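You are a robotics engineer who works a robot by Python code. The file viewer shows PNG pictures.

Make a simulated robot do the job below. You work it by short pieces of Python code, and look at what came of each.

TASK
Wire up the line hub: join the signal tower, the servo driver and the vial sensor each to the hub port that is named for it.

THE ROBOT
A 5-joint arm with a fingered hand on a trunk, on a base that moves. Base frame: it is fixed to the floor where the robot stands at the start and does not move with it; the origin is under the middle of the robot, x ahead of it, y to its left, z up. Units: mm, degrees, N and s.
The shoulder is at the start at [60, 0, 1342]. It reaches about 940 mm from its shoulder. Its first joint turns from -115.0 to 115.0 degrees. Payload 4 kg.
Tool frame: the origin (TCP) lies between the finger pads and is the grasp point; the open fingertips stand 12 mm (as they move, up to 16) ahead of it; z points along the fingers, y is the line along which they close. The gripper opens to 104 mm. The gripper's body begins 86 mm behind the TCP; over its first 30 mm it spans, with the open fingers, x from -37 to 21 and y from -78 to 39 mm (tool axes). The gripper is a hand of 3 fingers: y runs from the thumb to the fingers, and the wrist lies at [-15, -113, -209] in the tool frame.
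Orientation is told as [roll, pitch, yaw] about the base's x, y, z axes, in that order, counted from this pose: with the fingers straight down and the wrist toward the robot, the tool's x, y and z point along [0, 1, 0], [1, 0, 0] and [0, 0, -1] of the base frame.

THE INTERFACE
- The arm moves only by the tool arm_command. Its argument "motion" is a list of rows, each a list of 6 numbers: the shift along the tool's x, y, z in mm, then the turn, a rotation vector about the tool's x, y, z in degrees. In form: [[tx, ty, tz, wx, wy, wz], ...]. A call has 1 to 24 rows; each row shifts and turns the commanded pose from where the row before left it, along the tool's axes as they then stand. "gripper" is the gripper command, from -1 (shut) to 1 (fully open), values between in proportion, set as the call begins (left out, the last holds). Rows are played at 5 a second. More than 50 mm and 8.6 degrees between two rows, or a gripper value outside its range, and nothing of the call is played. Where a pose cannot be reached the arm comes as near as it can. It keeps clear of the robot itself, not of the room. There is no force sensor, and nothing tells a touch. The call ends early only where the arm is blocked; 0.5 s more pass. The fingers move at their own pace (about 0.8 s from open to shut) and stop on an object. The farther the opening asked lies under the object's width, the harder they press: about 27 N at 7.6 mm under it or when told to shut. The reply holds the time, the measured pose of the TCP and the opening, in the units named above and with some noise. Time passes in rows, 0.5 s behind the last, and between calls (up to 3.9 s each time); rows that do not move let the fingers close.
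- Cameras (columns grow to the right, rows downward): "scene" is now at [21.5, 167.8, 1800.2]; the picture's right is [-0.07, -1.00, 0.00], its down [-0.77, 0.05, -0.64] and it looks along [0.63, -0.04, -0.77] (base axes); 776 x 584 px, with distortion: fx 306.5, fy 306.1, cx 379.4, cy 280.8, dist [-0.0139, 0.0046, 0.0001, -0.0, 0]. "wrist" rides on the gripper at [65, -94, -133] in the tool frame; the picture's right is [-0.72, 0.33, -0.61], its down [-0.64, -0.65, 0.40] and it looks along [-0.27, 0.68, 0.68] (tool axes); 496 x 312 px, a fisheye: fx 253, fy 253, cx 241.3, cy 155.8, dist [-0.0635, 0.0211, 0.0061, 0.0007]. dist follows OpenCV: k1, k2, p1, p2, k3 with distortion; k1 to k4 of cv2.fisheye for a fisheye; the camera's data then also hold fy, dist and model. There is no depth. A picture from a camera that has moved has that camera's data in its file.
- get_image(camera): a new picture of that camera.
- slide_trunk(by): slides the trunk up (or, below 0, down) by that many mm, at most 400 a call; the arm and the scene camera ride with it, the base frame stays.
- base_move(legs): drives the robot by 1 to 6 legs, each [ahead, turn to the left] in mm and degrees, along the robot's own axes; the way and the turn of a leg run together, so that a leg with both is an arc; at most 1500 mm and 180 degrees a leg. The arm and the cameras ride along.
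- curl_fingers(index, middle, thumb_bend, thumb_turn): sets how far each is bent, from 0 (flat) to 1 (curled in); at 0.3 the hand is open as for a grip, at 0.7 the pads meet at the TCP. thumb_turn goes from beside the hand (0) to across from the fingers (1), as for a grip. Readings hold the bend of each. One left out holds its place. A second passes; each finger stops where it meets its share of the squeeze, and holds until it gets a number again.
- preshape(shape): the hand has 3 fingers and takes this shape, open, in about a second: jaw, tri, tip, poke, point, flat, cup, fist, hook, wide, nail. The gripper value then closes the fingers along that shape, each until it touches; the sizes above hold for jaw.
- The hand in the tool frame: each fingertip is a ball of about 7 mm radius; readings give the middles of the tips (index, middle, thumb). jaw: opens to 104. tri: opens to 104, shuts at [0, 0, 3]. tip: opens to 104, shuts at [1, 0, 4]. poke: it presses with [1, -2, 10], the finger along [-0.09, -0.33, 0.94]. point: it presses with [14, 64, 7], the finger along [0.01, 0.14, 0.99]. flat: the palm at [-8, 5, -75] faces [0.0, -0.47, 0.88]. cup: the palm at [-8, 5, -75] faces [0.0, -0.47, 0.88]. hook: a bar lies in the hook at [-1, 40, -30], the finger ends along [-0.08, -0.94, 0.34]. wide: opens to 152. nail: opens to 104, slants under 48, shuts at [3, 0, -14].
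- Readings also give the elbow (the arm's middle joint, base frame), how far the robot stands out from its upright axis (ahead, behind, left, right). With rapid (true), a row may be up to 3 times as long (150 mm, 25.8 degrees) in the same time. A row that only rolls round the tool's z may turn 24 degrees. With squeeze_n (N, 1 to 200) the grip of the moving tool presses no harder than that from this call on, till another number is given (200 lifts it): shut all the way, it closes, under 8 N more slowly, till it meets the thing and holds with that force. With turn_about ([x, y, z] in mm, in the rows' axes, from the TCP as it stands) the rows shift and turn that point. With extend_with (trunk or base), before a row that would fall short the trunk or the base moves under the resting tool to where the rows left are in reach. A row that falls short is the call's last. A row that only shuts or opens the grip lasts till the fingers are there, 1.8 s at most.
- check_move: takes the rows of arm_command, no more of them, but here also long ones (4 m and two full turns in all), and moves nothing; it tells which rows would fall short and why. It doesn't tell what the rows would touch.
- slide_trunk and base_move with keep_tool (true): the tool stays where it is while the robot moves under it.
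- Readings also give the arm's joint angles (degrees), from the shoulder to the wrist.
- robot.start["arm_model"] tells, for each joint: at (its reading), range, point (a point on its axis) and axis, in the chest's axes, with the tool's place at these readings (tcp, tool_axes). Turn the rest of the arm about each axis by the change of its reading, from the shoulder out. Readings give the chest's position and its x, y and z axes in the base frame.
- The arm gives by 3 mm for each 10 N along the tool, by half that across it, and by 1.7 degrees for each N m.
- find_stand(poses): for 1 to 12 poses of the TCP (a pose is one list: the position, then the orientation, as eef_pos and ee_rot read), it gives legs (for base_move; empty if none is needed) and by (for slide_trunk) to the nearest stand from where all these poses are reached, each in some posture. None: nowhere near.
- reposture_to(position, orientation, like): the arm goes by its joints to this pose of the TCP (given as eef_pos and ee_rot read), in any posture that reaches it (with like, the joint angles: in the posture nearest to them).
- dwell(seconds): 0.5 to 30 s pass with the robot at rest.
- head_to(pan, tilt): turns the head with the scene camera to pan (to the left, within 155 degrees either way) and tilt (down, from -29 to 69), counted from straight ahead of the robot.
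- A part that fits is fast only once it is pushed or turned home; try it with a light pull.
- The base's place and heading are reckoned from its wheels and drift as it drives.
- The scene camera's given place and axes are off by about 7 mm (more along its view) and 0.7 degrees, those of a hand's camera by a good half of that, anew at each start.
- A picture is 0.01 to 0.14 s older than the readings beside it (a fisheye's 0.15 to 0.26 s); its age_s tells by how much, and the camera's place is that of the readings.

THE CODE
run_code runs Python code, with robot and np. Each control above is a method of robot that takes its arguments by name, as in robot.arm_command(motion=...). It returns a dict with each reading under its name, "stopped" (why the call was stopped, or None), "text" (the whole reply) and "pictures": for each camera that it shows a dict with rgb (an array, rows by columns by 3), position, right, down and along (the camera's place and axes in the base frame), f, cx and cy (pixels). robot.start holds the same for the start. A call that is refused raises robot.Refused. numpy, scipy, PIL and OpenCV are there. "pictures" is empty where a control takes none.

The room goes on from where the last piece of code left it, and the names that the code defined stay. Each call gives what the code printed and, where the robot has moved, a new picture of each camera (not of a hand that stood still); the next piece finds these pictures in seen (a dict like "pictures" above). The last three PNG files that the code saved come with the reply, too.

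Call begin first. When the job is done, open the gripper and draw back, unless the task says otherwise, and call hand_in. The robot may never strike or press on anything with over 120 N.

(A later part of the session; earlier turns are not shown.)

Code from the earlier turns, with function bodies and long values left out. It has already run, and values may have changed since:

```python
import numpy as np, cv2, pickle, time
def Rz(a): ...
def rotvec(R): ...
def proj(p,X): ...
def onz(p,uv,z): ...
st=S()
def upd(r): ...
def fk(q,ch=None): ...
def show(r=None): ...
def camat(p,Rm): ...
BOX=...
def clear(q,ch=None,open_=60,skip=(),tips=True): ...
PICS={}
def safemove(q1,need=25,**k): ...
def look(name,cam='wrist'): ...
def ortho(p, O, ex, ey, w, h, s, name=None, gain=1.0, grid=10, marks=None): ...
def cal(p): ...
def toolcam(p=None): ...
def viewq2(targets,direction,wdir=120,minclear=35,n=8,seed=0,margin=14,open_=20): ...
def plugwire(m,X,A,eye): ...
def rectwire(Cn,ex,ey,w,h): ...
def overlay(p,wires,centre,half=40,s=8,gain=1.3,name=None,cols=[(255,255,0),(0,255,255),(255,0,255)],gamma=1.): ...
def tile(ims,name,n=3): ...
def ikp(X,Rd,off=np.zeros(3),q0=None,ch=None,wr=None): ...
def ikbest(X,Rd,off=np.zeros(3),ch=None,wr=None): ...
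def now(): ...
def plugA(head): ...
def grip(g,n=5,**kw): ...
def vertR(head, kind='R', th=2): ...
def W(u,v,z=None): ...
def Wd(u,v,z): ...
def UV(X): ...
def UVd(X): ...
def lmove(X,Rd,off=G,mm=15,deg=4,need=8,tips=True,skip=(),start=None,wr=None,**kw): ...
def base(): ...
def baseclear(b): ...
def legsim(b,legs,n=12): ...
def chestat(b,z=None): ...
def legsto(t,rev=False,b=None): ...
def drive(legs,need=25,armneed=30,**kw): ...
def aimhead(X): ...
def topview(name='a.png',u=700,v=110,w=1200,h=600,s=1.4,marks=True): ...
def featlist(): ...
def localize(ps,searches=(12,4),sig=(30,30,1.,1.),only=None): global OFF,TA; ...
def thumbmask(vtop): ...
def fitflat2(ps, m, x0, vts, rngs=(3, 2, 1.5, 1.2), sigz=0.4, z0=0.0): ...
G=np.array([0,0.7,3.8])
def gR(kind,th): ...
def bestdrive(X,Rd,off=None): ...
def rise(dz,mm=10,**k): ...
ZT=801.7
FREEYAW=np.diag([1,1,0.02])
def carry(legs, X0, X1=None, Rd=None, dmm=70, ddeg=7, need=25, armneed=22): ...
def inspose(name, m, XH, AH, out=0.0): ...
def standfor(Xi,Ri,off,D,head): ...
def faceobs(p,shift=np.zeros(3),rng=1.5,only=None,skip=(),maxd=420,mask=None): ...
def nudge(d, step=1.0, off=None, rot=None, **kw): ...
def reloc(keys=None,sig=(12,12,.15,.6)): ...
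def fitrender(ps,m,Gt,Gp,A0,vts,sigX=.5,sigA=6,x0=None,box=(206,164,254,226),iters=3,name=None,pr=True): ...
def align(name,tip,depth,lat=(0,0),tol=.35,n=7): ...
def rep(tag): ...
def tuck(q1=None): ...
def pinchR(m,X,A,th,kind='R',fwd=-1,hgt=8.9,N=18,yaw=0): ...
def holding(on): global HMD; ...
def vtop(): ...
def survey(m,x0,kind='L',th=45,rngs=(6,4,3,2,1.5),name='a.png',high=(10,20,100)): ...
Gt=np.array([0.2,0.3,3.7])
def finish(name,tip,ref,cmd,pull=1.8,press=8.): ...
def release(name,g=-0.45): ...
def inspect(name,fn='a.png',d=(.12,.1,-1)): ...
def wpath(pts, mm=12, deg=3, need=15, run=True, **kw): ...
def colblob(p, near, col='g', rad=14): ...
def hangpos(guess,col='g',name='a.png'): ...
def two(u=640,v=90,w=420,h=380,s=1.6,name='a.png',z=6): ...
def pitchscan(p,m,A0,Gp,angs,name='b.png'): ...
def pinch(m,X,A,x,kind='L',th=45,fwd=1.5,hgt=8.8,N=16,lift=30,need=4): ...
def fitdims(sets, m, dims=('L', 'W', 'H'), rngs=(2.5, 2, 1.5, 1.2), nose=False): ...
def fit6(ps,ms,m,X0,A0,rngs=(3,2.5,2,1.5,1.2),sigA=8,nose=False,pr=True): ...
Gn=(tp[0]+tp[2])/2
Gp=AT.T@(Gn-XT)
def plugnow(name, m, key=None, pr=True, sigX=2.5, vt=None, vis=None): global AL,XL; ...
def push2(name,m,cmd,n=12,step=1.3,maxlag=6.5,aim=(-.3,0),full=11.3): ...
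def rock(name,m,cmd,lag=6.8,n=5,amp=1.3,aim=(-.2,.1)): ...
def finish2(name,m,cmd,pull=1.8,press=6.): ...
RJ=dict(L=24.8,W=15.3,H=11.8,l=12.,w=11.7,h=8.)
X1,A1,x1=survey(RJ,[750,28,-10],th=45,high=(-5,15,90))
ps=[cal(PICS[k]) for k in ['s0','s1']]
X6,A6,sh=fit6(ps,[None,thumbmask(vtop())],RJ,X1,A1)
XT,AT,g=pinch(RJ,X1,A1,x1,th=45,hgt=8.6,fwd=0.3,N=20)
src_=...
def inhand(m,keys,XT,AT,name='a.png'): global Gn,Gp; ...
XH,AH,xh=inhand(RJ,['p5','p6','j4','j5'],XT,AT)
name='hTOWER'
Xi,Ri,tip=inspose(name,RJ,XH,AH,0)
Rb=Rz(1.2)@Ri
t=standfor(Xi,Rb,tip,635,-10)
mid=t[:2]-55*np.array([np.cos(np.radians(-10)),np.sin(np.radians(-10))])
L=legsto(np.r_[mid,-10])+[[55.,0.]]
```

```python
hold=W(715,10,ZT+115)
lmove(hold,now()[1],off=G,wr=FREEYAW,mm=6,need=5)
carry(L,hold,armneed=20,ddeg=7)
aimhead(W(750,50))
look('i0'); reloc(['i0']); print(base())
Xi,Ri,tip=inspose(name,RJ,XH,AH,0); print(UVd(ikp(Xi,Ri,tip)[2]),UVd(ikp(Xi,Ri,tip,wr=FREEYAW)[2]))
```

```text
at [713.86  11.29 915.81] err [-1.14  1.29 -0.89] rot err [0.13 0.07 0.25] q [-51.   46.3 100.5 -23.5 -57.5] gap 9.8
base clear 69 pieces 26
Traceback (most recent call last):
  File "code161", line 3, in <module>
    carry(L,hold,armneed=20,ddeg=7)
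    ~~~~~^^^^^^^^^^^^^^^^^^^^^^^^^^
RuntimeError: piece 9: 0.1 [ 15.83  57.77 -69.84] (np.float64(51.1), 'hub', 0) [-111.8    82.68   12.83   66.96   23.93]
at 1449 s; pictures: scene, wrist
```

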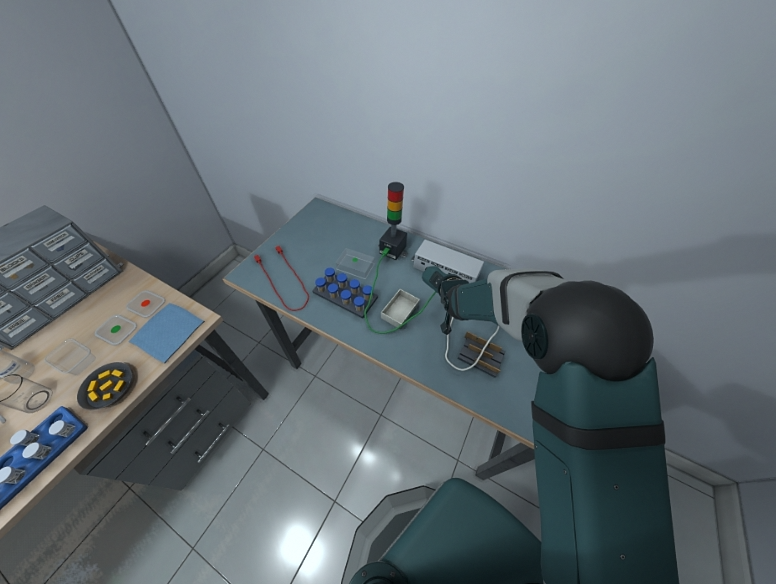

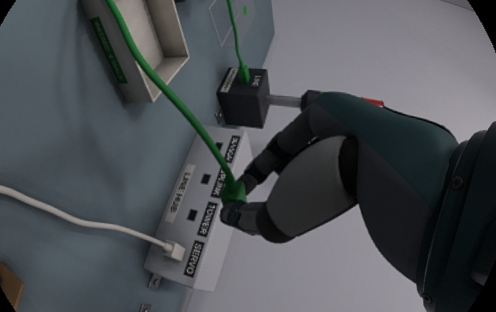

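```python
for h,s in [(35,0),(35,25),(45,30),(30,40)]:
    t=standfor(Xi,Rb,tip,635,h); mid=t[:2]-s*np.array([np.cos(np.radians(h)),np.sin(np.radians(h))])
    L_=legsto(np.r_[mid,h],rev=True)+([[float(s),0.]] if s else []); print(t,np.round(L_).tolist(),round(min(baseclear(b) for b in legsim(base(),L_))))
    if (h,s)==(35,25): L=L_
carry(L,hold,armneed=20,ddeg=8)
aimhead(W(750,50))
look('i0'); reloc(['i0']); print(base())
Xi,Ri,tip=inspose(name,RJ,XH,AH,0); print(UVd(ikp(Xi,Ri,tip)[2]),UVd(ikp(Xi,Ri,tip,wr=FREEYAW)[2]))
```

```text
[ 155.38 -595.5    35.  ] [[0.0, 125.0], [-291.0, 0.0], [0.0, -71.0]] 48
[ 155.38 -595.5    35.  ] [[0.0, 120.0], [-300.0, 0.0], [0.0, -67.0], [25.0, 0.0]] 64
[ 162.72 -604.25   45.  ] [[0.0, 121.0], [-316.0, 0.0], [0.0, -57.0], [30.0, 0.0]] 63
[ 152.31 -590.68   30.  ] [[0.0, 117.0], [-298.0, 0.0], [0.0, -69.0], [40.0, 0.0]] 76
base clear 64 pieces 31
last q [-14.81  57.96  75.45 -10.09 -57.5 ]
base [ 156.9  -590.98   35.66] wanted [ 155.38 -595.5    35.  ] pinch [715.    15.85 919.13] gap 9.2
localize du,dv,dz,dyaw [ 0.81  9.24 -0.02 -0.08] feat [['tower.port', 'hUPLINK.port', 'hTOWER.port', 'hTOWER.lab', 'hSERVO.lab']] res px 0.34 TA 10.16 OFF [-2.31 18.31 -0.15]
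localize2 du,dv,dz,dyaw [0.99 0.12 0.01 0.45] sd [0.89 0.5  0.14 0.2 ] n [219] med [0.08] TA 10.61 OFF [-0.96 12.23 -0.14]
[ 151.86 -596.1    35.29]
[0.35 0.37 0.71] [0.   0.   1.07]
at 1535 s; pictures: scene, wrist
```

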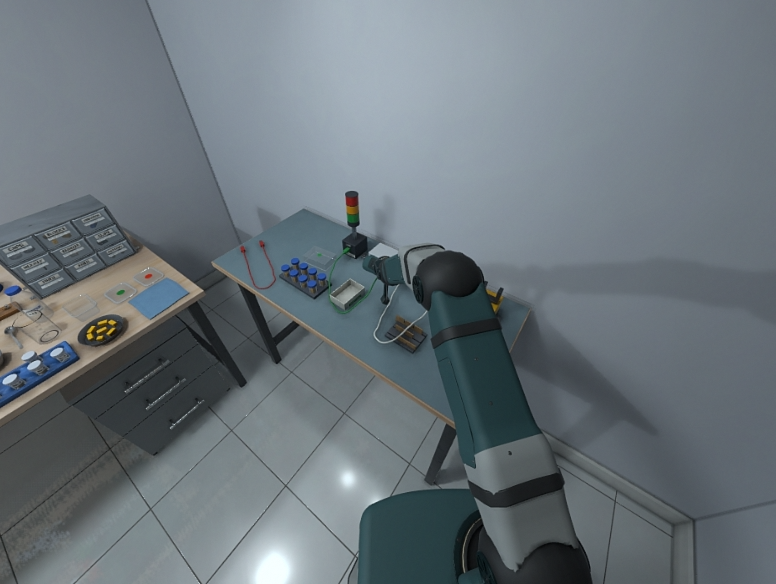

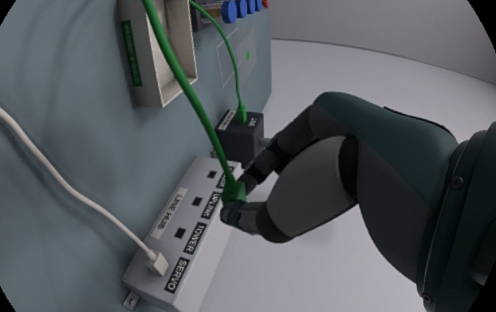

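```python
lmove(Xi+Wd(-35,-5,40),Ri,off=tip,mm=6,need=8); look('i1')
lmove(Xi+Wd(-20,0,8),Ri,off=tip,mm=5,need=4); look('i2')
reloc(['i1','i2'])
XH,AH,xh=inhand(RJ,['i0','i1','i2'],XT,AT,'b.png')
Xi,Ri,tip=inspose(name,RJ,XH,AH,0); print(UVd(ikp(Xi,Ri,tip)[2]),base(),clear(ikp(Xi+Wd(12,0,0),Ri,tip)[0],open_=14,tips=False))
p=cal(PICS['i2']); X=p['tp']+p['tR']@XH; A=p['tR']@AH
overlay(p,[plugwire(RJ,X,A,p['position']),rectwire(Xi,Wd(0,1,0),np.array([0,0,1.]),13.1,9)],X,half=60,s=7,gain=1.5,gamma=.8,name='a.png')
```

```text
at [774.36  11.73 880.46] err [ 0.49 -0.33  0.46] rot err [0.93 0.64 1.72] q [-12.3  64.9  67.   -8.  -54.3] gap 9.2
at [788.26  16.29 847.36] err [-0.61 -0.76 -0.64] rot err [0.33 0.98 1.38] q [-11.8  71.5  59.2  -6.1 -54.5] gap 9.2
localize du,dv,dz,dyaw [ 1.   -0.62 -0.04 -0.05] feat [['tower.name', 'hSERVO.lab'], ['tower.port', 'tower.name']] res px 0.35 TA 10.57 OFF [ 0.08 12.49 -0.19]
localize2 du,dv,dz,dyaw [-1.23 -0.12  0.08 -0.08] sd [0.58 0.35 0.16 0.11] n [191, 128] med [0.11, 0.13] TA 10.48 OFF [-1.2  13.31 -0.1 ]
tips [ 0.2 11.9  3.1] [  0.  -12.5   1. ] grip point [-0.71 -0.61  3.4 ]
pivot [-0.14  1.02  0.41] roll,pitch,yaw [-0.31 -1.12  1.98] nose shift [-0.09  1.87  0.9 ] rms [7.3, 5.1, 5.2]
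pivot [-0.12  1.01  0.42] roll,pitch,yaw [-0.32 -1.18  1.88] nose shift [-0.07  1.82  0.93] rms [7.3, 5.1, 5.2]
in hand [-0.5  -1.31  4.09] tip [26.34  2.53 -3.95]
[0.34 0.36 0.69] [ 153.25 -596.85   35.42] (np.float64(14.5), 'wplug2', 11)
at 1540 s; pictures: scene, wrist, b.png, a.png
```

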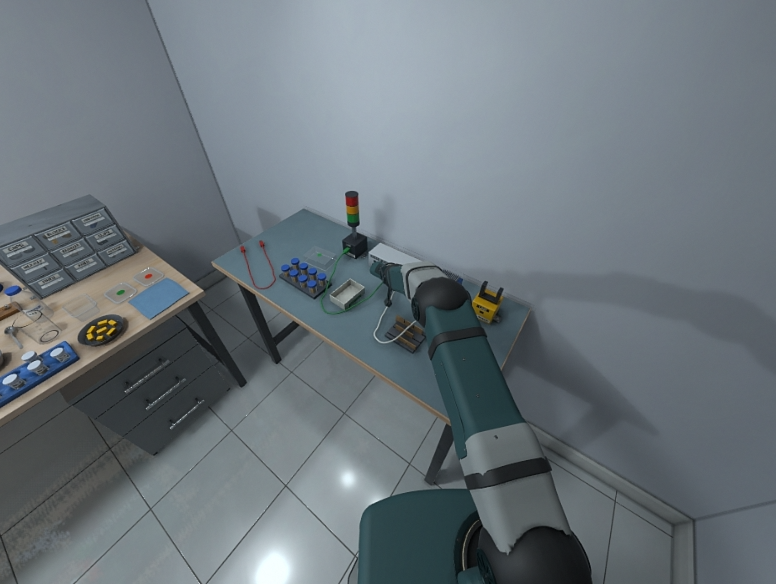

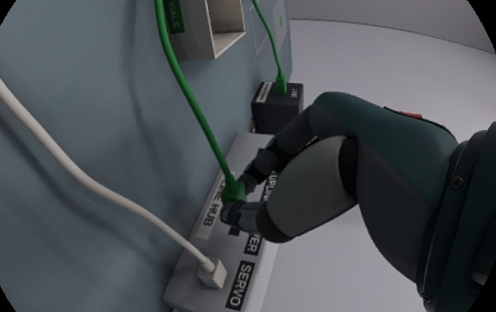

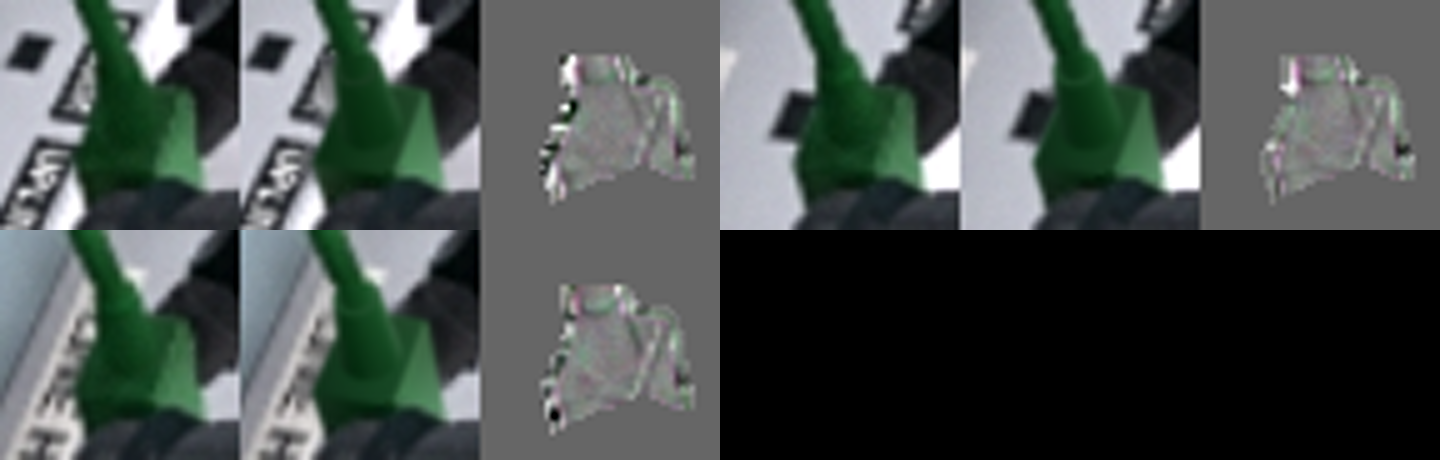

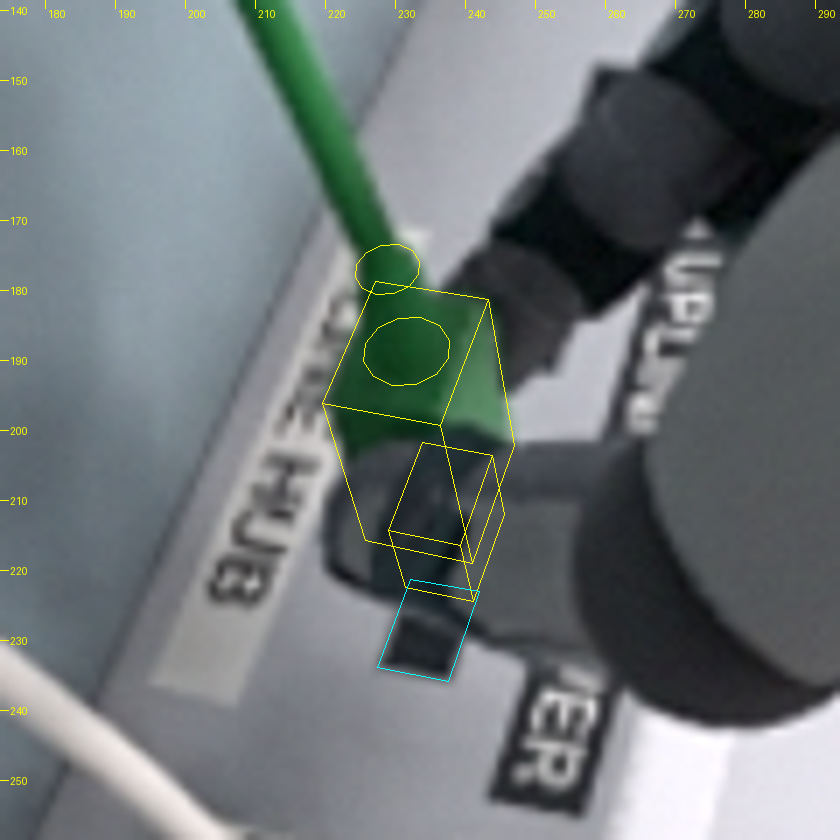

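```python
src_='''
def push2(name,m,cmd,n=14,step=1.3,maxlag=6.,aim=(-.2,0),full=10.4,lat=(0.,0.)):
    t,r,a,e=plugnow(name,m,pr=False); stall=0; best=t[0]
    for i in range(n):
        lag=cmd-e[0]; inside=t[0]>1.8
        c=np.clip((np.array(aim)-r[1:])*.6,-1,1) if inside else np.clip((np.array(lat)-e[1:])*.6,-.7,.7); s=step if lag<maxlag else 0.
        k=float(np.clip(a[0]*.4,-1.5,1.5)); rot=[-k,-.4*k,.75*k] if abs(a[0])>2.2 and inside else None
        nudge([s+.01,c[0],c[1]],.7,tip,rot=rot); cmd+=s; print('cmd %.1f'%cmd,end=' '); t,r,a,e=plugnow(name,m)
        stall=stall+1 if (t[0]<best+.35 and cmd-e[0]>maxlag-1.5) else 0; best=max(best,t[0])
        if stall>=2 or (t[0]>full and stall>=1): break
        if e[0]-t[0]>6.5 or np.abs(a[1:]).max()>8: print('plug is slipping'); break
    return cmd,t
'''
open('lib44.py','w').write(src_); exec(src_)
lmove(Xi+Wd(-9,0,0),Ri,off=tip,mm=3,tips=False,need=4)
e,ref=align(name,tip,-2.,lat=(0.,0.))
REF0=ref; XL,AL=XH,AH
cmd,t=push2(name,RJ,e[0])
tile([overlay(toolcam(p),[],G,half=40,s=7,gain=1.6,gamma=.8) for p in (ref,PICS['adv'])],'a.png')
```

```text
at [799.73  17.32 840.23] err [-0.15  0.26  0.23] rot err [0.79 0.45 0.89] q [-11.3  73.9  55.9  -6.1 -55.3] gap 9.2
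aligned in 1 [-1.07  0.26  0.2 ]
cmd 0.2 nose [-0.7  1.2 -0.4] rear [-37.5   0.3   0.3] rpy [-0.3  1.1  1.4] hand [-0.3  0.3  0.3] thumb [-0.1 -0.1] gap 9.2
cmd 1.5 nose [ 0.2  0.7 -0.1] rear [-36.6   0.3  -0.8] rpy [-1.  -1.   0.7] hand [ 0.6  0.3 -0.5] thumb [-0.2 -0.4] gap 9.1
cmd 2.8 nose [ 1.3 -0.2  0.3] rear [-35.4   1.1   0.7] rpy [ 2.6  0.5 -2. ] hand [1.9 0.9 0.7] thumb [-0.8 -0.8] gap 9.1
cmd 4.1 nose [ 1.8  0.1 -0.3] rear [-35.   -0.2  -0.1] rpy [3.3 0.5 0.4] hand [2.8 0.1 0.2] thumb [-0.7 -0.5] gap 9.1
cmd 5.4 nose [ 2.4 -0.2 -0. ] rear [-34.4  -0.9   0.2] rpy [1.3 0.4 1.1] hand [3.9 0.1 0.3] thumb [-0.6 -0.6] gap 9.1
cmd 6.7 nose [ 3.5 -0.1 -0.9] rear [-33.3  -0.1   0.1] rpy [ 2.   1.5 -0. ] hand [4.6 0.2 0.5] thumb [-0.7 -0.7] gap 9.1
cmd 8.0 nose [ 2.9  3.3 -2.6] rear [-33.6  -0.2   0.8] rpy [4.5 5.7 5.2] hand [5.2 0.5 1. ] thumb [-1. -1.] gap 9.1
cmd 9.3 nose [ 3.8  1.9 -1.7] rear [-32.9  -0.9  -0.1] rpy [2.7 2.6 4.4] hand [6.3 0.8 0.7] thumb [-1.4 -1.4] gap 9.1
cmd 10.6 nose [ 4.4 -0.9 -0. ] rear [-32.4  -0.3  -0.5] rpy [-0.1 -0.8 -1. ] hand [7.  1.5 0.8] thumb [-2.1 -1.9] gap 8.8
cmd 11.9 nose [ 4.6 -1.4  0.9] rear [-32.1   0.2  -0.2] rpy [-0.3 -1.8 -2.5] hand [7.5 1.8 1. ] thumb [-2.3 -2.2] gap 8.8
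cmd 13.2 nose [ 5.4 -2.   1.4] rear [-31.3   0.5  -0.2] rpy [-0.5 -2.4 -3.9] hand [8.6 1.9 1.1] thumb [-2.5 -2.4] gap 8.8
cmd 14.5 nose [ 8.2 -1.6  1.1] rear [-28.5  -0.1  -0.3] rpy [-0.3 -2.  -2.3] hand [11.1  1.4  0.9] thumb [-2.2 -2.2] gap 8.8
cmd 15.8 nose [ 8.8 -1.1  0.7] rear [-27.9   0.3  -0.4] rpy [-0.3 -1.7 -2.2] hand [11.4  1.4  1. ] thumb [-2.2 -2.3] gap 8.8
cmd 17.1 nose [ 9.5 -0.7  0.4] rear [-27.3   0.5  -0.2] rpy [ 0.4 -1.  -1.9] hand [11.9  1.3  1.3] thumb [-2.3 -2.2] gap 8.8
at 1561 s; pictures: scene, wrist, a.png
```

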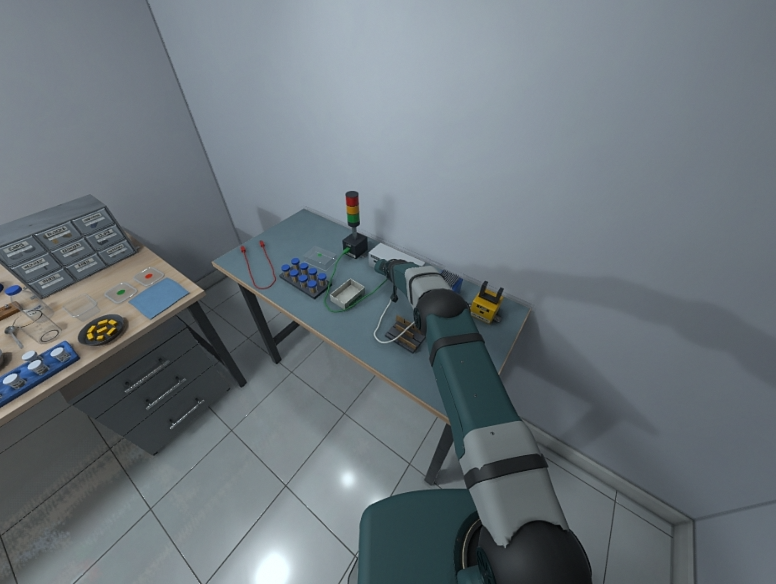

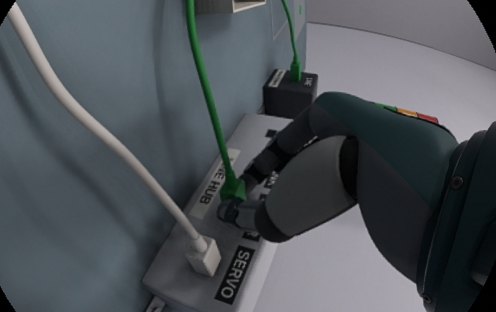

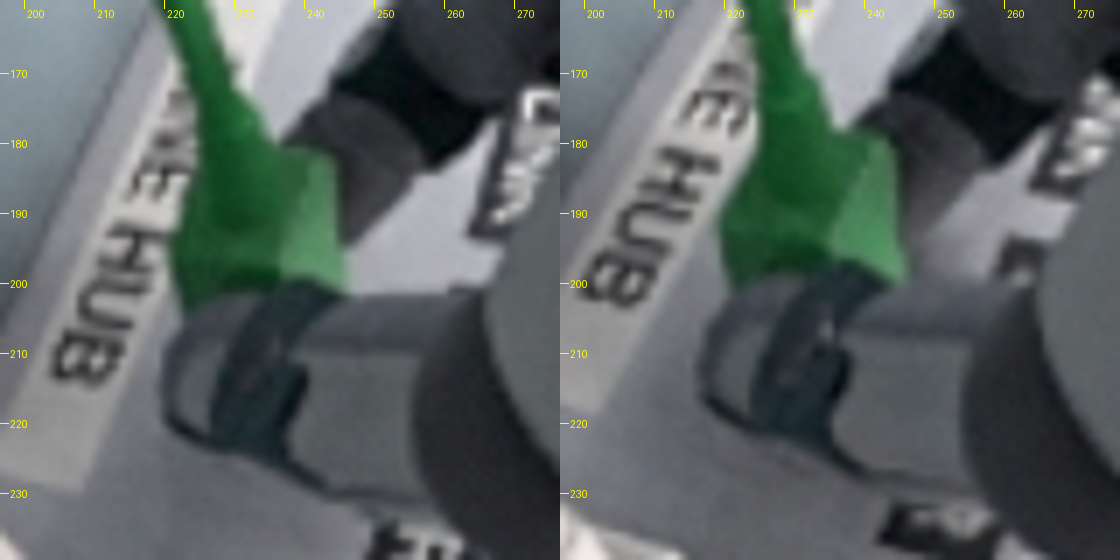

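```python
cmd,t=rock(name,RJ,cmd,lag=7.,amp=1.2,n=4)
finish2(name,RJ,cmd,pull=2.5)
release(name,g=-0.5)
BOX['gplug2']=(772,809,8,26,45)
im=inspect(name,d=(.1,.0,-1))
```

```text
cmd 18.9 nose [10.5  0.1 -0.3] rear [-26.3  -0.    0.2] rpy [1.6 0.7 0.3] hand [13.   0.8  1.8] thumb [-2.6 -2.3] gap 8.8
cmd 20.0 nose [10.8  0.1 -0.2] rear [-26.   -0.2   0.1] rpy [2.3 0.5 0.5] hand [13.8  0.8  1.9] thumb [-3.1 -2.4] gap 8.8
cmd 20.8 nose [11.  -0.5  0.1] rear [-25.8  -0.2   0.1] rpy [ 1.9 -0.  -0.5] hand [14.3  0.5  2.1] thumb [-3.2 -2.7] gap 8.9
cmd 21.3 nose [11.4 -0.1 -0.1] rear [-25.4  -0.   -0.1] rpy [ 3.   0.  -0.1] hand [14.8  0.3  2.2] thumb [-3.4 -3.1] gap 8.9
unload 14.8 nose [10.6 -0.2 -0.2] rear [-26.1  -0.5   0.3] rpy [2.6 0.7 0.5] hand [13.5  0.6  2. ] thumb [-2.9 -2.2] gap 8.9
unload 13.5 nose [ 9.8 -0.1 -0. ] rear [-27.   -1.1   0.6] rpy [2.5 1.  1.6] hand [13.1  0.4  1.8] thumb [-2.6 -2.1] gap 8.9
pull 10.6 nose [10.  -0.1  0. ] rear [-26.8  -0.8   0.3] rpy [3.  0.4 1.1] hand [12.2  0.5  1.4] thumb [-1.9 -1.4] gap 8.9
press nose [10.9  0.3 -0.2] rear [-25.9  -0.2  -0. ] rpy [2.  0.3 0.8] hand [14.   0.8  1.6] thumb [-2.7 -2.3] gap 8.9
rest nose [10.2  0.4 -0.1] rear [-26.6  -0.7   0.2] rpy [2.7 0.6 1.8] hand [13.   0.5  1.3] thumb [-2.1 -1.8] gap 8.9
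gap 26.3 tips [[-0.1, 19.6, 3.0], [-8.4, -3.7, -48.4], [-0.1, -20.4, 2.8]] None
at [786.37  16.52 921.46] err [-1.5   0.42 -0.96] rot err [-0.04  0.03  0.05] q [-10.9  66.1  56.6   2.9 -60.3] gap 26.3
view q [-2.28 72.02 44.82 -4.84  1.36] cam [ 725.31  -54.33 1028.62] dist 215 px [[60.0, 271.0]] (np.float64(54.6), 'wall', 0)
safemove lift 0 clear 45.7
at 1595 s; pictures: scene, wrist, a.png
```

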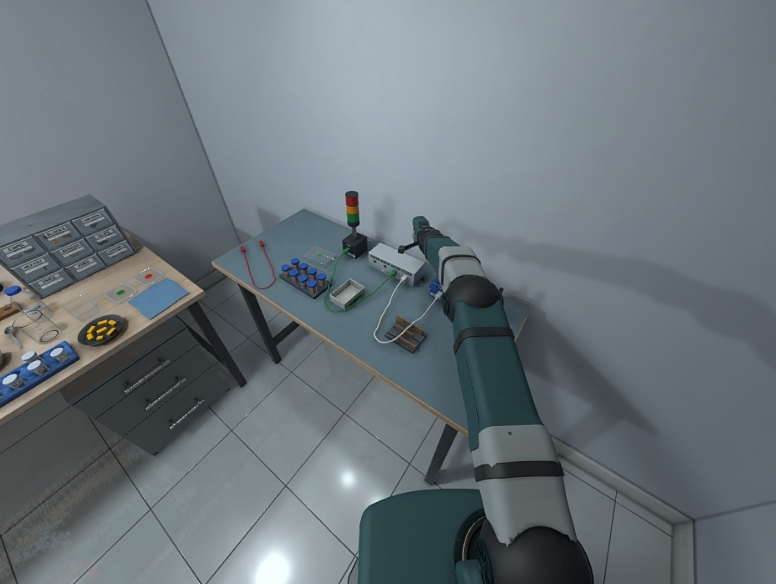

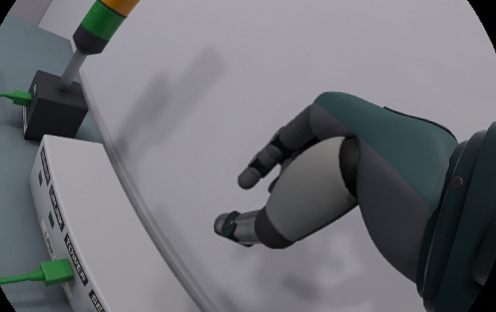

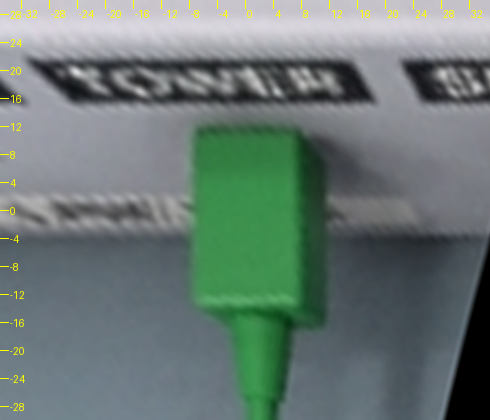

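```python
BOX.update(gleg=(690,772,10,45,40),gleg2=(600,772,190,250,62))
grip(-0.35)
safemove([10,40,105,0,0],need=30,open_=26)
upd(robot.slide_trunk(by=170))
tuck(20)
drive(legsto((95,-330)))
drive(legsto((100,-70)))
drive(legsto((200,-40,17)))
aimhead(W(700,100))
q=viewq2([W(809,246,840),W(809,113,840),W(809,17,840)],Wd(.8,0.1,-.6),minclear=50,open_=26)
safemove(q,need=30,open_=26)
p=cal(look('loc')); localize([p],searches=(22,10,4),sig=(20,20,.15,1.)); reloc(['loc']); print(base())
```

```text
gap 32.4 tips [[0.8, 24.0, 3.9], [-8.9, -3.4, -48.0], [0.1, -25.5, 3.2]] None
safemove lift 5 clear 36.6
safemove lift 0 clear 135.5
legs [[0.0, 66.9], [273.1, 0.0]] base clear 45 arm clear 117.4
base [  86.58 -335.05  103.92] wanted [  95.   -330.    102.31] None
legs [[0.0, -16.8], [265.4, 0.0]] base clear 86 arm clear 345.0
base [101.   -74.63  86.82] wanted [100.  -70.   87.1] None
legs [[0.0, -67.5], [104.9, 0.0], [0.0, -2.3]] base clear 128 arm clear 30.2
base [201.27 -41.72  16.22] wanted [200. -40.  17.] None
view q [  5.2   56.75 107.04 -24.25 -26.4 ] cam [ 677.14  110.03 1037.67] dist 238 px [[123.0, 47.0], [148.0, 173.0], [180.0, 266.0]] (np.float64(50.0), 'hub', 0)
safemove lift 0 clear 50.0
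localize du,dv,dz,dyaw [-7.66  4.61 -0.    0.04] feat [['tower.port']] res px 0.0 TA 10.53 OFF [-9.38 15.87 -0.1 ]
localize du,dv,dz,dyaw [-0.  0.  0.  0.] feat [['tower.port']] res px 0.0 TA 10.53 OFF [-9.38 15.88 -0.1 ]
localize2 du,dv,dz,dyaw [ 0.48 -0.41  0.04  0.16] sd [0.65 0.48 0.15 0.1 ] n [85] med [0.42] TA 10.69 OFF [-8.12 13.36 -0.06]
[207.9  -43.78  16.01]
at 1621 s; pictures: scene, wrist
```

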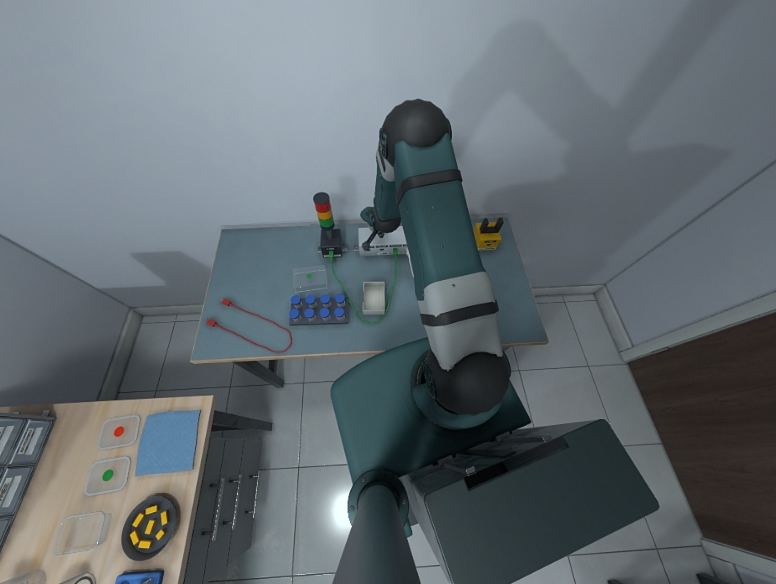

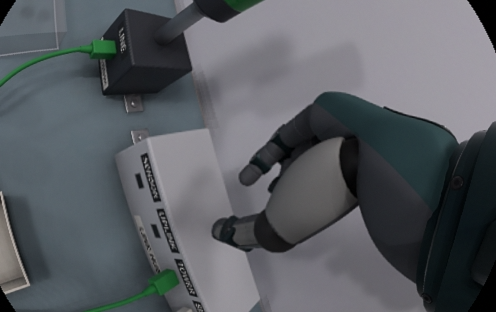

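```python
src_='''
OCC={'tower.port','hTOWER.port','hSERVO.port','servo.port'}
_featlist0=globals().get('_featlist0',featlist); _faceobs0=globals().get('_faceobs0',faceobs)
def featlist(): return [f for f in _featlist0() if f[0] not in OCC]
def faceobs(p,shift=np.zeros(3),rng=1.5,only=None,skip=(),maxd=420,mask=None): return _faceobs0(p,shift,rng,only,tuple(skip)+tuple(OCC),maxd,mask)
def locate(X,head=0,th=45,se=(22,10,4)):
    q=ikbest(X,plugA(head)@gR('L',th),G,wr=FREEYAW)[0]; safemove(q,need=25,open_=26)
    p=cal(look('loc')); localize([p],searches=se,sig=(20,20,.15,1.)); reloc(['loc']); print(base())
'''
open('lib45.py','w').write(src_); exec(src_)
locate(W(740,150,ZT+170),-30)
Rv=vertR(0,th=0)
q,dp,de=ikbest(W(740,140,ZT+75),Rv,G); print(q,dp,de,clear(q,open_=26),UV(camat(*fk(q))['position']))
safemove(q,need=22,open_=26); p=cal(look('side'))
tile([ortho(p,W(797,v,z),Wd(0,-1,0),Wd(1,0,0),56,56,8,gain=1.7,grid=4) for v,z in [(246.1,846),(17.05,846),(-31,845.5)]],'a.png')
```

```text
safemove lift 0 clear 51.9
localize du,dv,dz,dyaw [-6.74 -7.41  0.01  0.16] feat [['tower.name', 'hSENSOR.port', 'hSENSOR.lab', 'hUPLINK.port', 'hUPLINK.lab']] res px 0.05 TA 10.85 OFF [-12.63   2.67  -0.05]
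localize du,dv,dz,dyaw [-0.02 -0.    0.01  0.01] feat [['tower.name', 'hSENSOR.port', 'hSENSOR.lab', 'hUPLINK.port', 'hUPLINK.lab']] res px 0.05 TA 10.86 OFF [-12.6    2.53  -0.04]
localize2 du,dv,dz,dyaw [-0.49  0.12  0.04  0.01] sd [0.55 0.49 0.15 0.14] n [226] med [0.09] TA 10.87 OFF [-13.06   2.46   0.  ]
[214.68 -34.65  15.83]
[  0.41  61.79  99.09  19.13 105.35] 6.716631457727528e-11 [ 0.  0. -0.] (np.float64(33.6), 'gleg2', 15) [ 805.    133.3  1042.94]
safemove lift 0 clear 26.2
at 1632 s; pictures: scene, wrist, a.png
```

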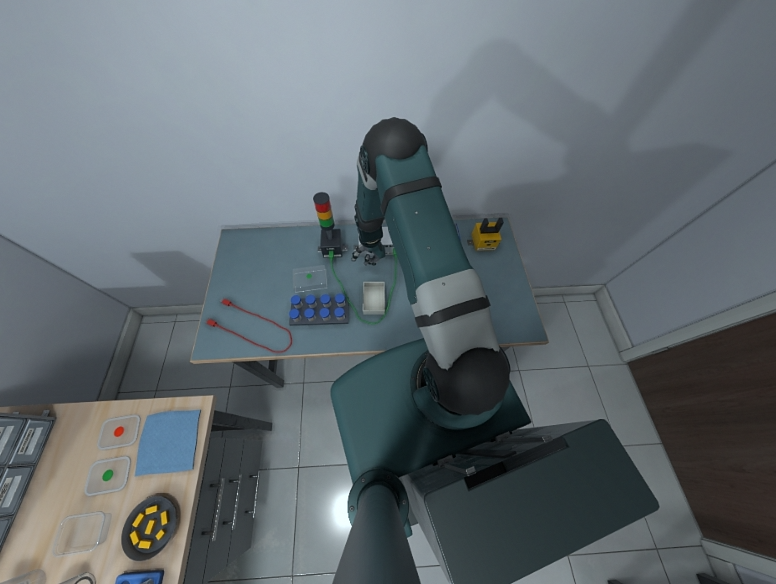

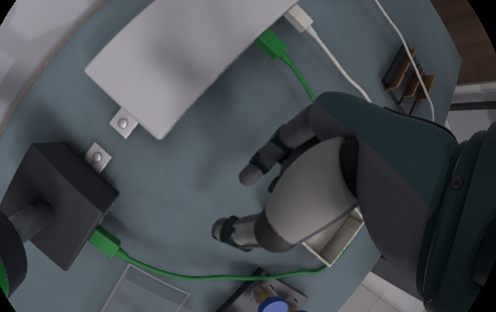

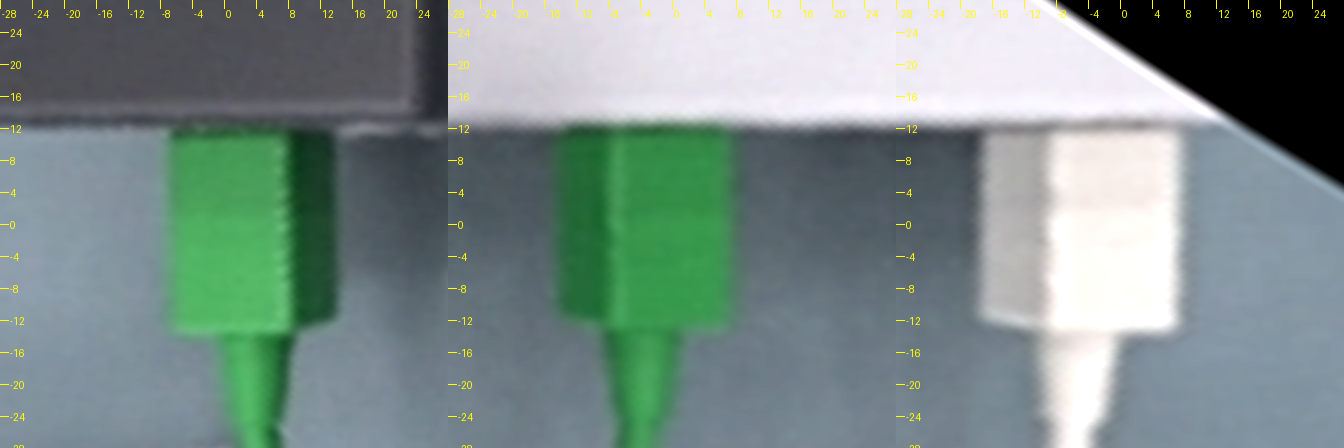

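```python
BOX['bench']=(-1500,340,588,1300,30)
Xr=W(572,637,ZT+9); Ar=plugA(64.3)
for th in [45,52,58]:
    for D in [600,630]:
        for h in [60,80]:
            b=standfor(Xr,Ar@gR('R',th),G,D,h); ch=chestat(b,1200); q,dp,de=ikbest(Xr,Ar@gR('R',th),G,ch)
            print(th,D,b,round(baseclear(b)),q,np.linalg.norm(de).round(1),clear(q,ch,open_=26,tips=False))
```

```text
45 600 [-215.7   327.95   60.  ] 0 [ 44.35  84.7   54.97 -16.22  57.94] 0.0 (np.float64(16.8), 'table', 8)
45 600 [-194.32  320.17   80.  ] 0 [ 64.35  84.69  54.99 -16.23  57.94] 0.0 (np.float64(16.8), 'table', 8)
45 630 [-244.59  319.87   60.  ] 0 [44.35 91.47 39.83 -7.85 57.94] 0.0 (np.float64(16.8), 'table', 8)
45 630 [-223.21  312.09   80.  ] 0 [64.35 91.45 39.86 -7.87 57.94] 0.0 (np.float64(16.8), 'table', 8)
52 600 [-212.88  283.     60.  ] 2 [ 41.25  88.31  51.1  -20.74  63.92] 0.0 (np.float64(12.4), 'table', 8)
52 600 [-191.5   275.22   80.  ] 26 [ 61.26  88.3   51.13 -20.75  63.93] 0.0 (np.float64(12.4), 'table', 8)
52 630 [-241.29  273.37   60.  ] 11 [ 41.25  96.16  33.74 -11.23  63.92] 0.0 (np.float64(12.4), 'table', 8)
52 630 [-219.91  265.59   80.  ] 36 [ 61.26  96.14  33.79 -11.25  63.93] 0.0 (np.float64(12.4), 'table', 8)
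58 600 [-210.31  252.13   60.  ] 33 [ 39.15  91.94  46.91 -24.45  68.62] 0.0 (np.float64(8.6), 'table', 8)
58 600 [-188.93  244.35   80.  ] 57 [ 59.15  91.92  46.94 -24.46  68.63] 0.0 (np.float64(8.6), 'table', 8)
58 630 [-238.35  241.46   60.  ] 43 [ 39.15 101.93  25.26 -12.79  68.62] 0.0 (np.float64(8.6), 'table', 8)
58 630 [-216.97  233.68   80.  ] 68 [ 59.15 101.89  25.33 -12.82  68.63] 0.0 (np.float64(8.6), 'table', 8)
at 1632 s; pictures: none, as the robot has not moved
```

```python
rise(120,mm=20)
tuck(50)
drive(legsto((-212,140,80),rev=True))
aimhead(W(600,450))
drive([[105.,0.]],need=35)
aimhead(W(600,500))
p=topview('a.png',u=650,v=450,w=700,h=700,s=1.3); show()
```

```text
at [740.16 141.12 995.93] err [-1.42 -0.74  1.3 ] rot err [-0.  0. -0.] q [  0.3  44.3 106.8  28.8 105.3] gap 32.5
safemove lift 0 clear 85.6
legs [[0.0, -38.1], [-461.0, 0.0], [0.0, 102.3]] base clear 123 arm clear 112.9
base [-207.3   137.69   79.83] wanted [-212.  140.   80.] None
legs [[105.0, 0.0]] base clear 60 arm clear 302.9
base [-188.84  238.62   79.93] wanted [-188.76  241.04   79.83] None
t 1649.9 P [190.4, 658.0, 1145.7] rot [0.0, 2.2, 40.8] gap 32.5 q [ 49.8  30.4 104.7   9.9   0.1] base [-243.5, 201.2, 90.8] chest [-240.8, 202.3, 1309.6] stopped None
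at 1650 s; pictures: scene, wrist, a.png
```

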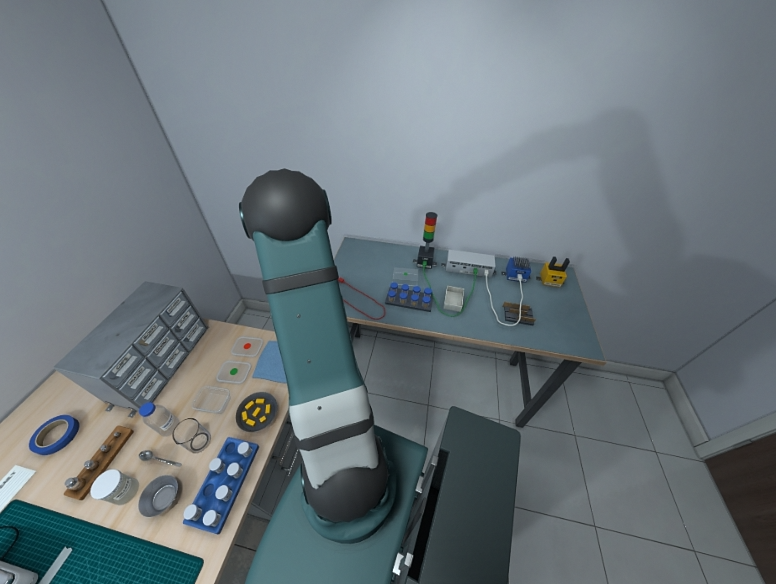

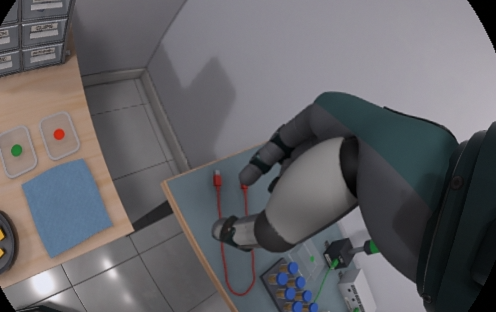

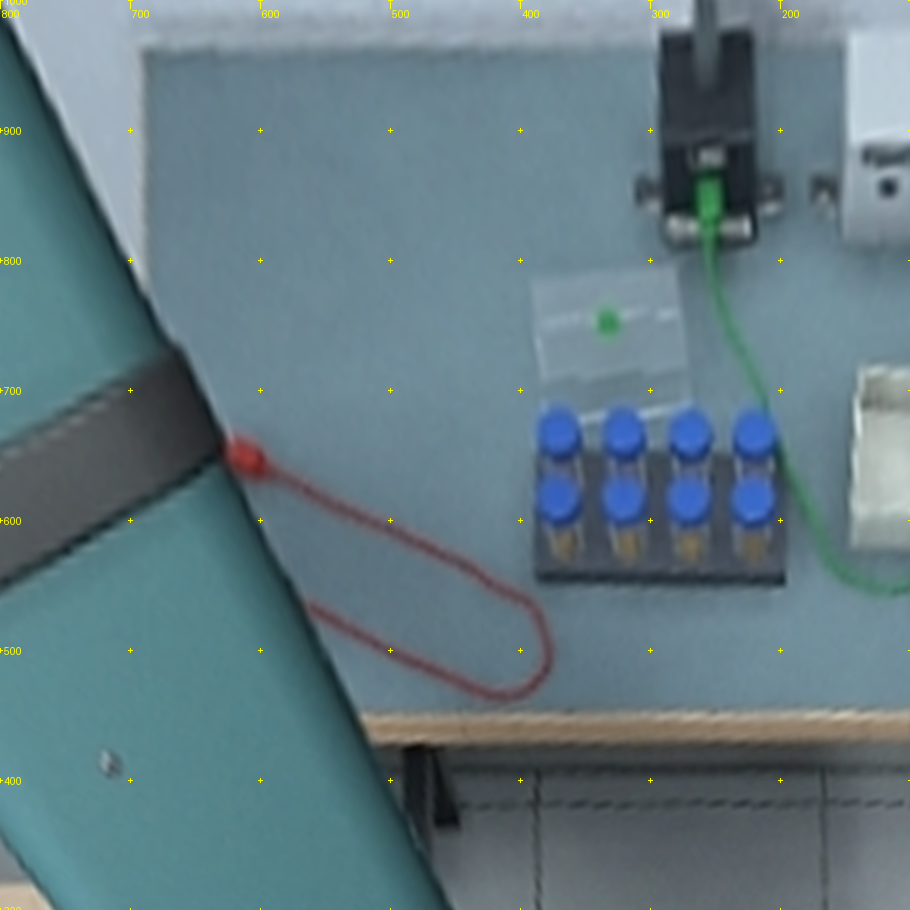

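```python
upd(robot.slide_trunk(by=-110))
X=W(575,647,ZT+6); A=plugA(64.3); th=50
q,dp,de=ikbest(X+[0,0,70],A@gR('R',th),G,wr=FREEYAW); print(q,dp,de)
safemove(q,need=25,open_=26); p=cal(look('s0'))
px=colblob(p,proj(p,X)[0],'r',rad=22); X0=UV(onz(p,px,ZT+9)[0]); print(X0)
X2,A2,x2=fitflat2([p],RJ,[X0[0],X0[1],64.3],[None],rngs=(5,3,2,1.5),sigz=.1)
overlay(p,[plugwire(RJ,X2,A2,p['position'])],X2,half=32,s=7,gain=1.5,name='a.png')
```

```text
[ 57.68  80.58  53.45 -13.97  62.26] 2.95237642375791e-07 [0.   0.   4.26]
safemove lift 0 clear 68.0
[563.67 639.49 810.7 ]
fit u,v,head,dz [561.97 635.75  65.02   0.  ] n [42] med 0.08
at 1655 s; pictures: scene, wrist, a.png
```

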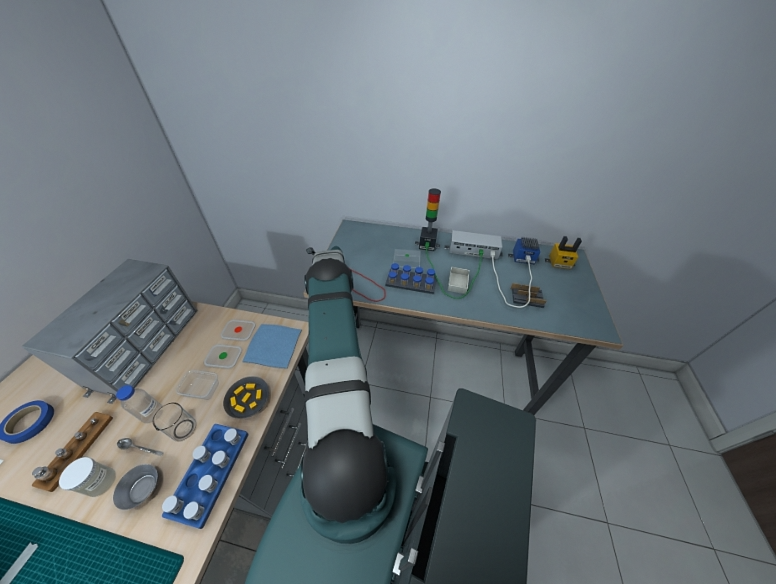

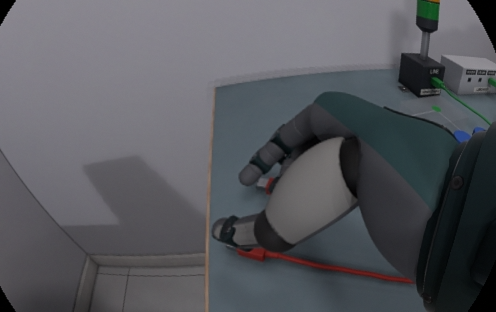

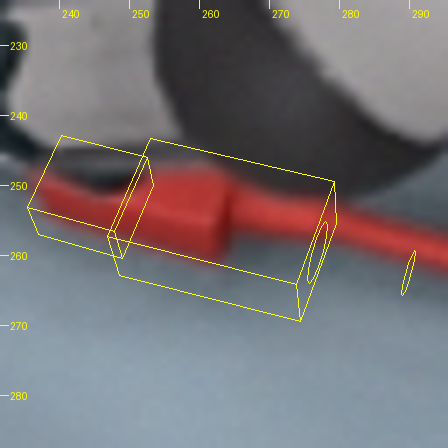

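```python
X=W(572,648,ZT+6)
lmove(X+A@[-50,-5,50],now()[1],off=G,wr=FREEYAW,need=15); p=cal(look('s0'))
px=colblob(p,proj(p,X)[0],'r',rad=16); X0=UV(onz(p,px,ZT+9)[0]); print(X0)
X2,A2,x2=fitflat2([p],RJ,[X0[0],X0[1],64.3],[None],rngs=(5,3,2,1.5),sigz=.1)
overlay(p,[plugwire(RJ,X2,A2,p['position'])],X2,half=32,s=7,gain=1.5,name='a.png')
```

```text
at [555.05 599.84 857.7 ] err [ 0.23 -0.94 -0.  ] rot err [ 0.32 -0.17 -2.82] q [ 60.3  77.4  65.1 -22.5  62.3] gap 32.5
[573.6 649.6 810.7]
fit u,v,head,dz [572.89 645.54  63.76  -0.  ] n [114] med 0.17
at 1657 s; pictures: scene, wrist, a.png
```

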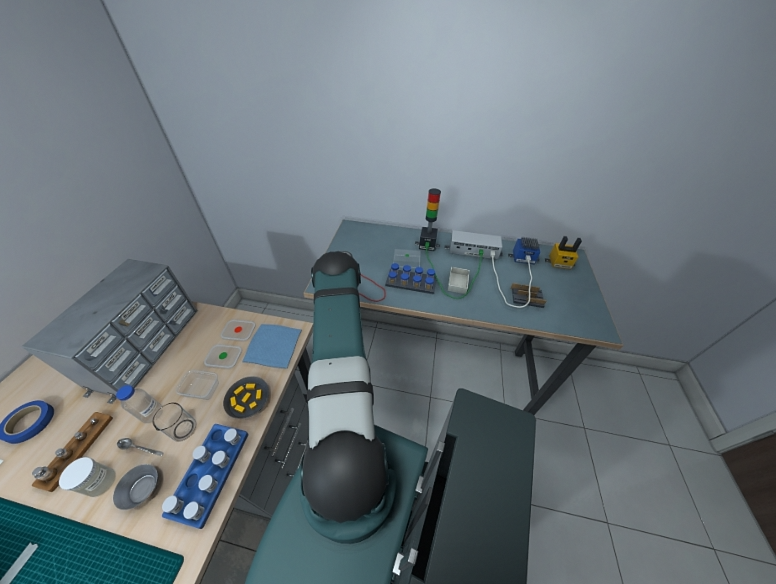

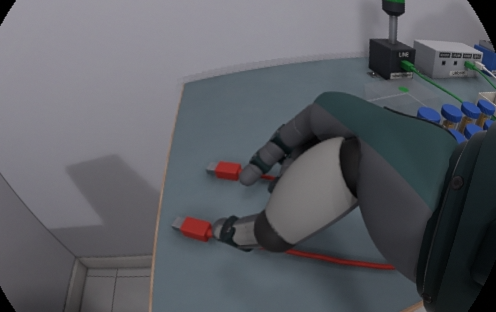

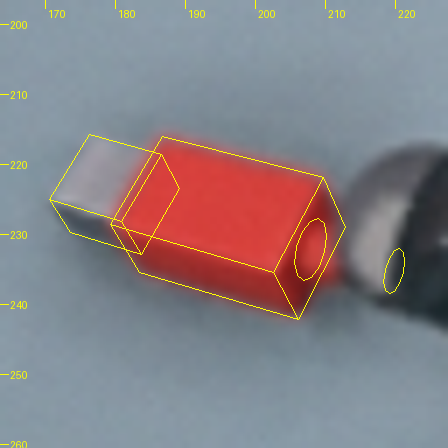

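```python
de=ikp(X2+[0,0,3],A2@gR('R',th),G,wr=FREEYAW)[2]; print(de)
pinchR(RJ,X2,A2,th,fwd=0,hgt=8.8,N=20,yaw=de[2]); holding(True)
tc=toolcam(PICS['p6']); A0=gR('R',th).T; Gp=np.array([0,0,2.9])
overlay(tc,[plugwire(RJ,Gt-A0@Gp,A0,tc['position'])],G,half=40,s=7,gain=1.5,name='a.png')
```

```text
[0.   0.   4.76]
at [571.8  645.85 818.19] err [-1.09  0.31 -2.31] rot err [-0.06  0.35 -0.08] q [ 57.7  90.2  44.  -13.8  62.4] gap 32.5
at [573.58 645.06 812.59] err [ 0.69 -0.48  2.1 ] rot err [ 0.1  -0.17 -0.05] q [ 57.8  91.9  42.  -14.   62.3] gap 32.5
gap 23.2 tips [[-0.1, 18.6, 3.7], [-9.0, -3.9, -47.2], [0.0, -18.8, 3.4]] None
gap 13.1 tips [[4.2, 10.9, 4.5], [-9.5, -3.2, -56.6], [-1.6, -12.6, 1.8]] None
frozen gap 9.7 [4.2, 10.9, 4.5] [0.2, -13.3, 1.4]
at [571.8  644.89 837.2 ] err [-1.56 -0.55  0.62] rot err [-0.02 -0.06 -0.03] q [ 57.7  86.9  48.  -15.1  62.3] gap 9.7
at 1666 s; pictures: scene, wrist, a.png
```

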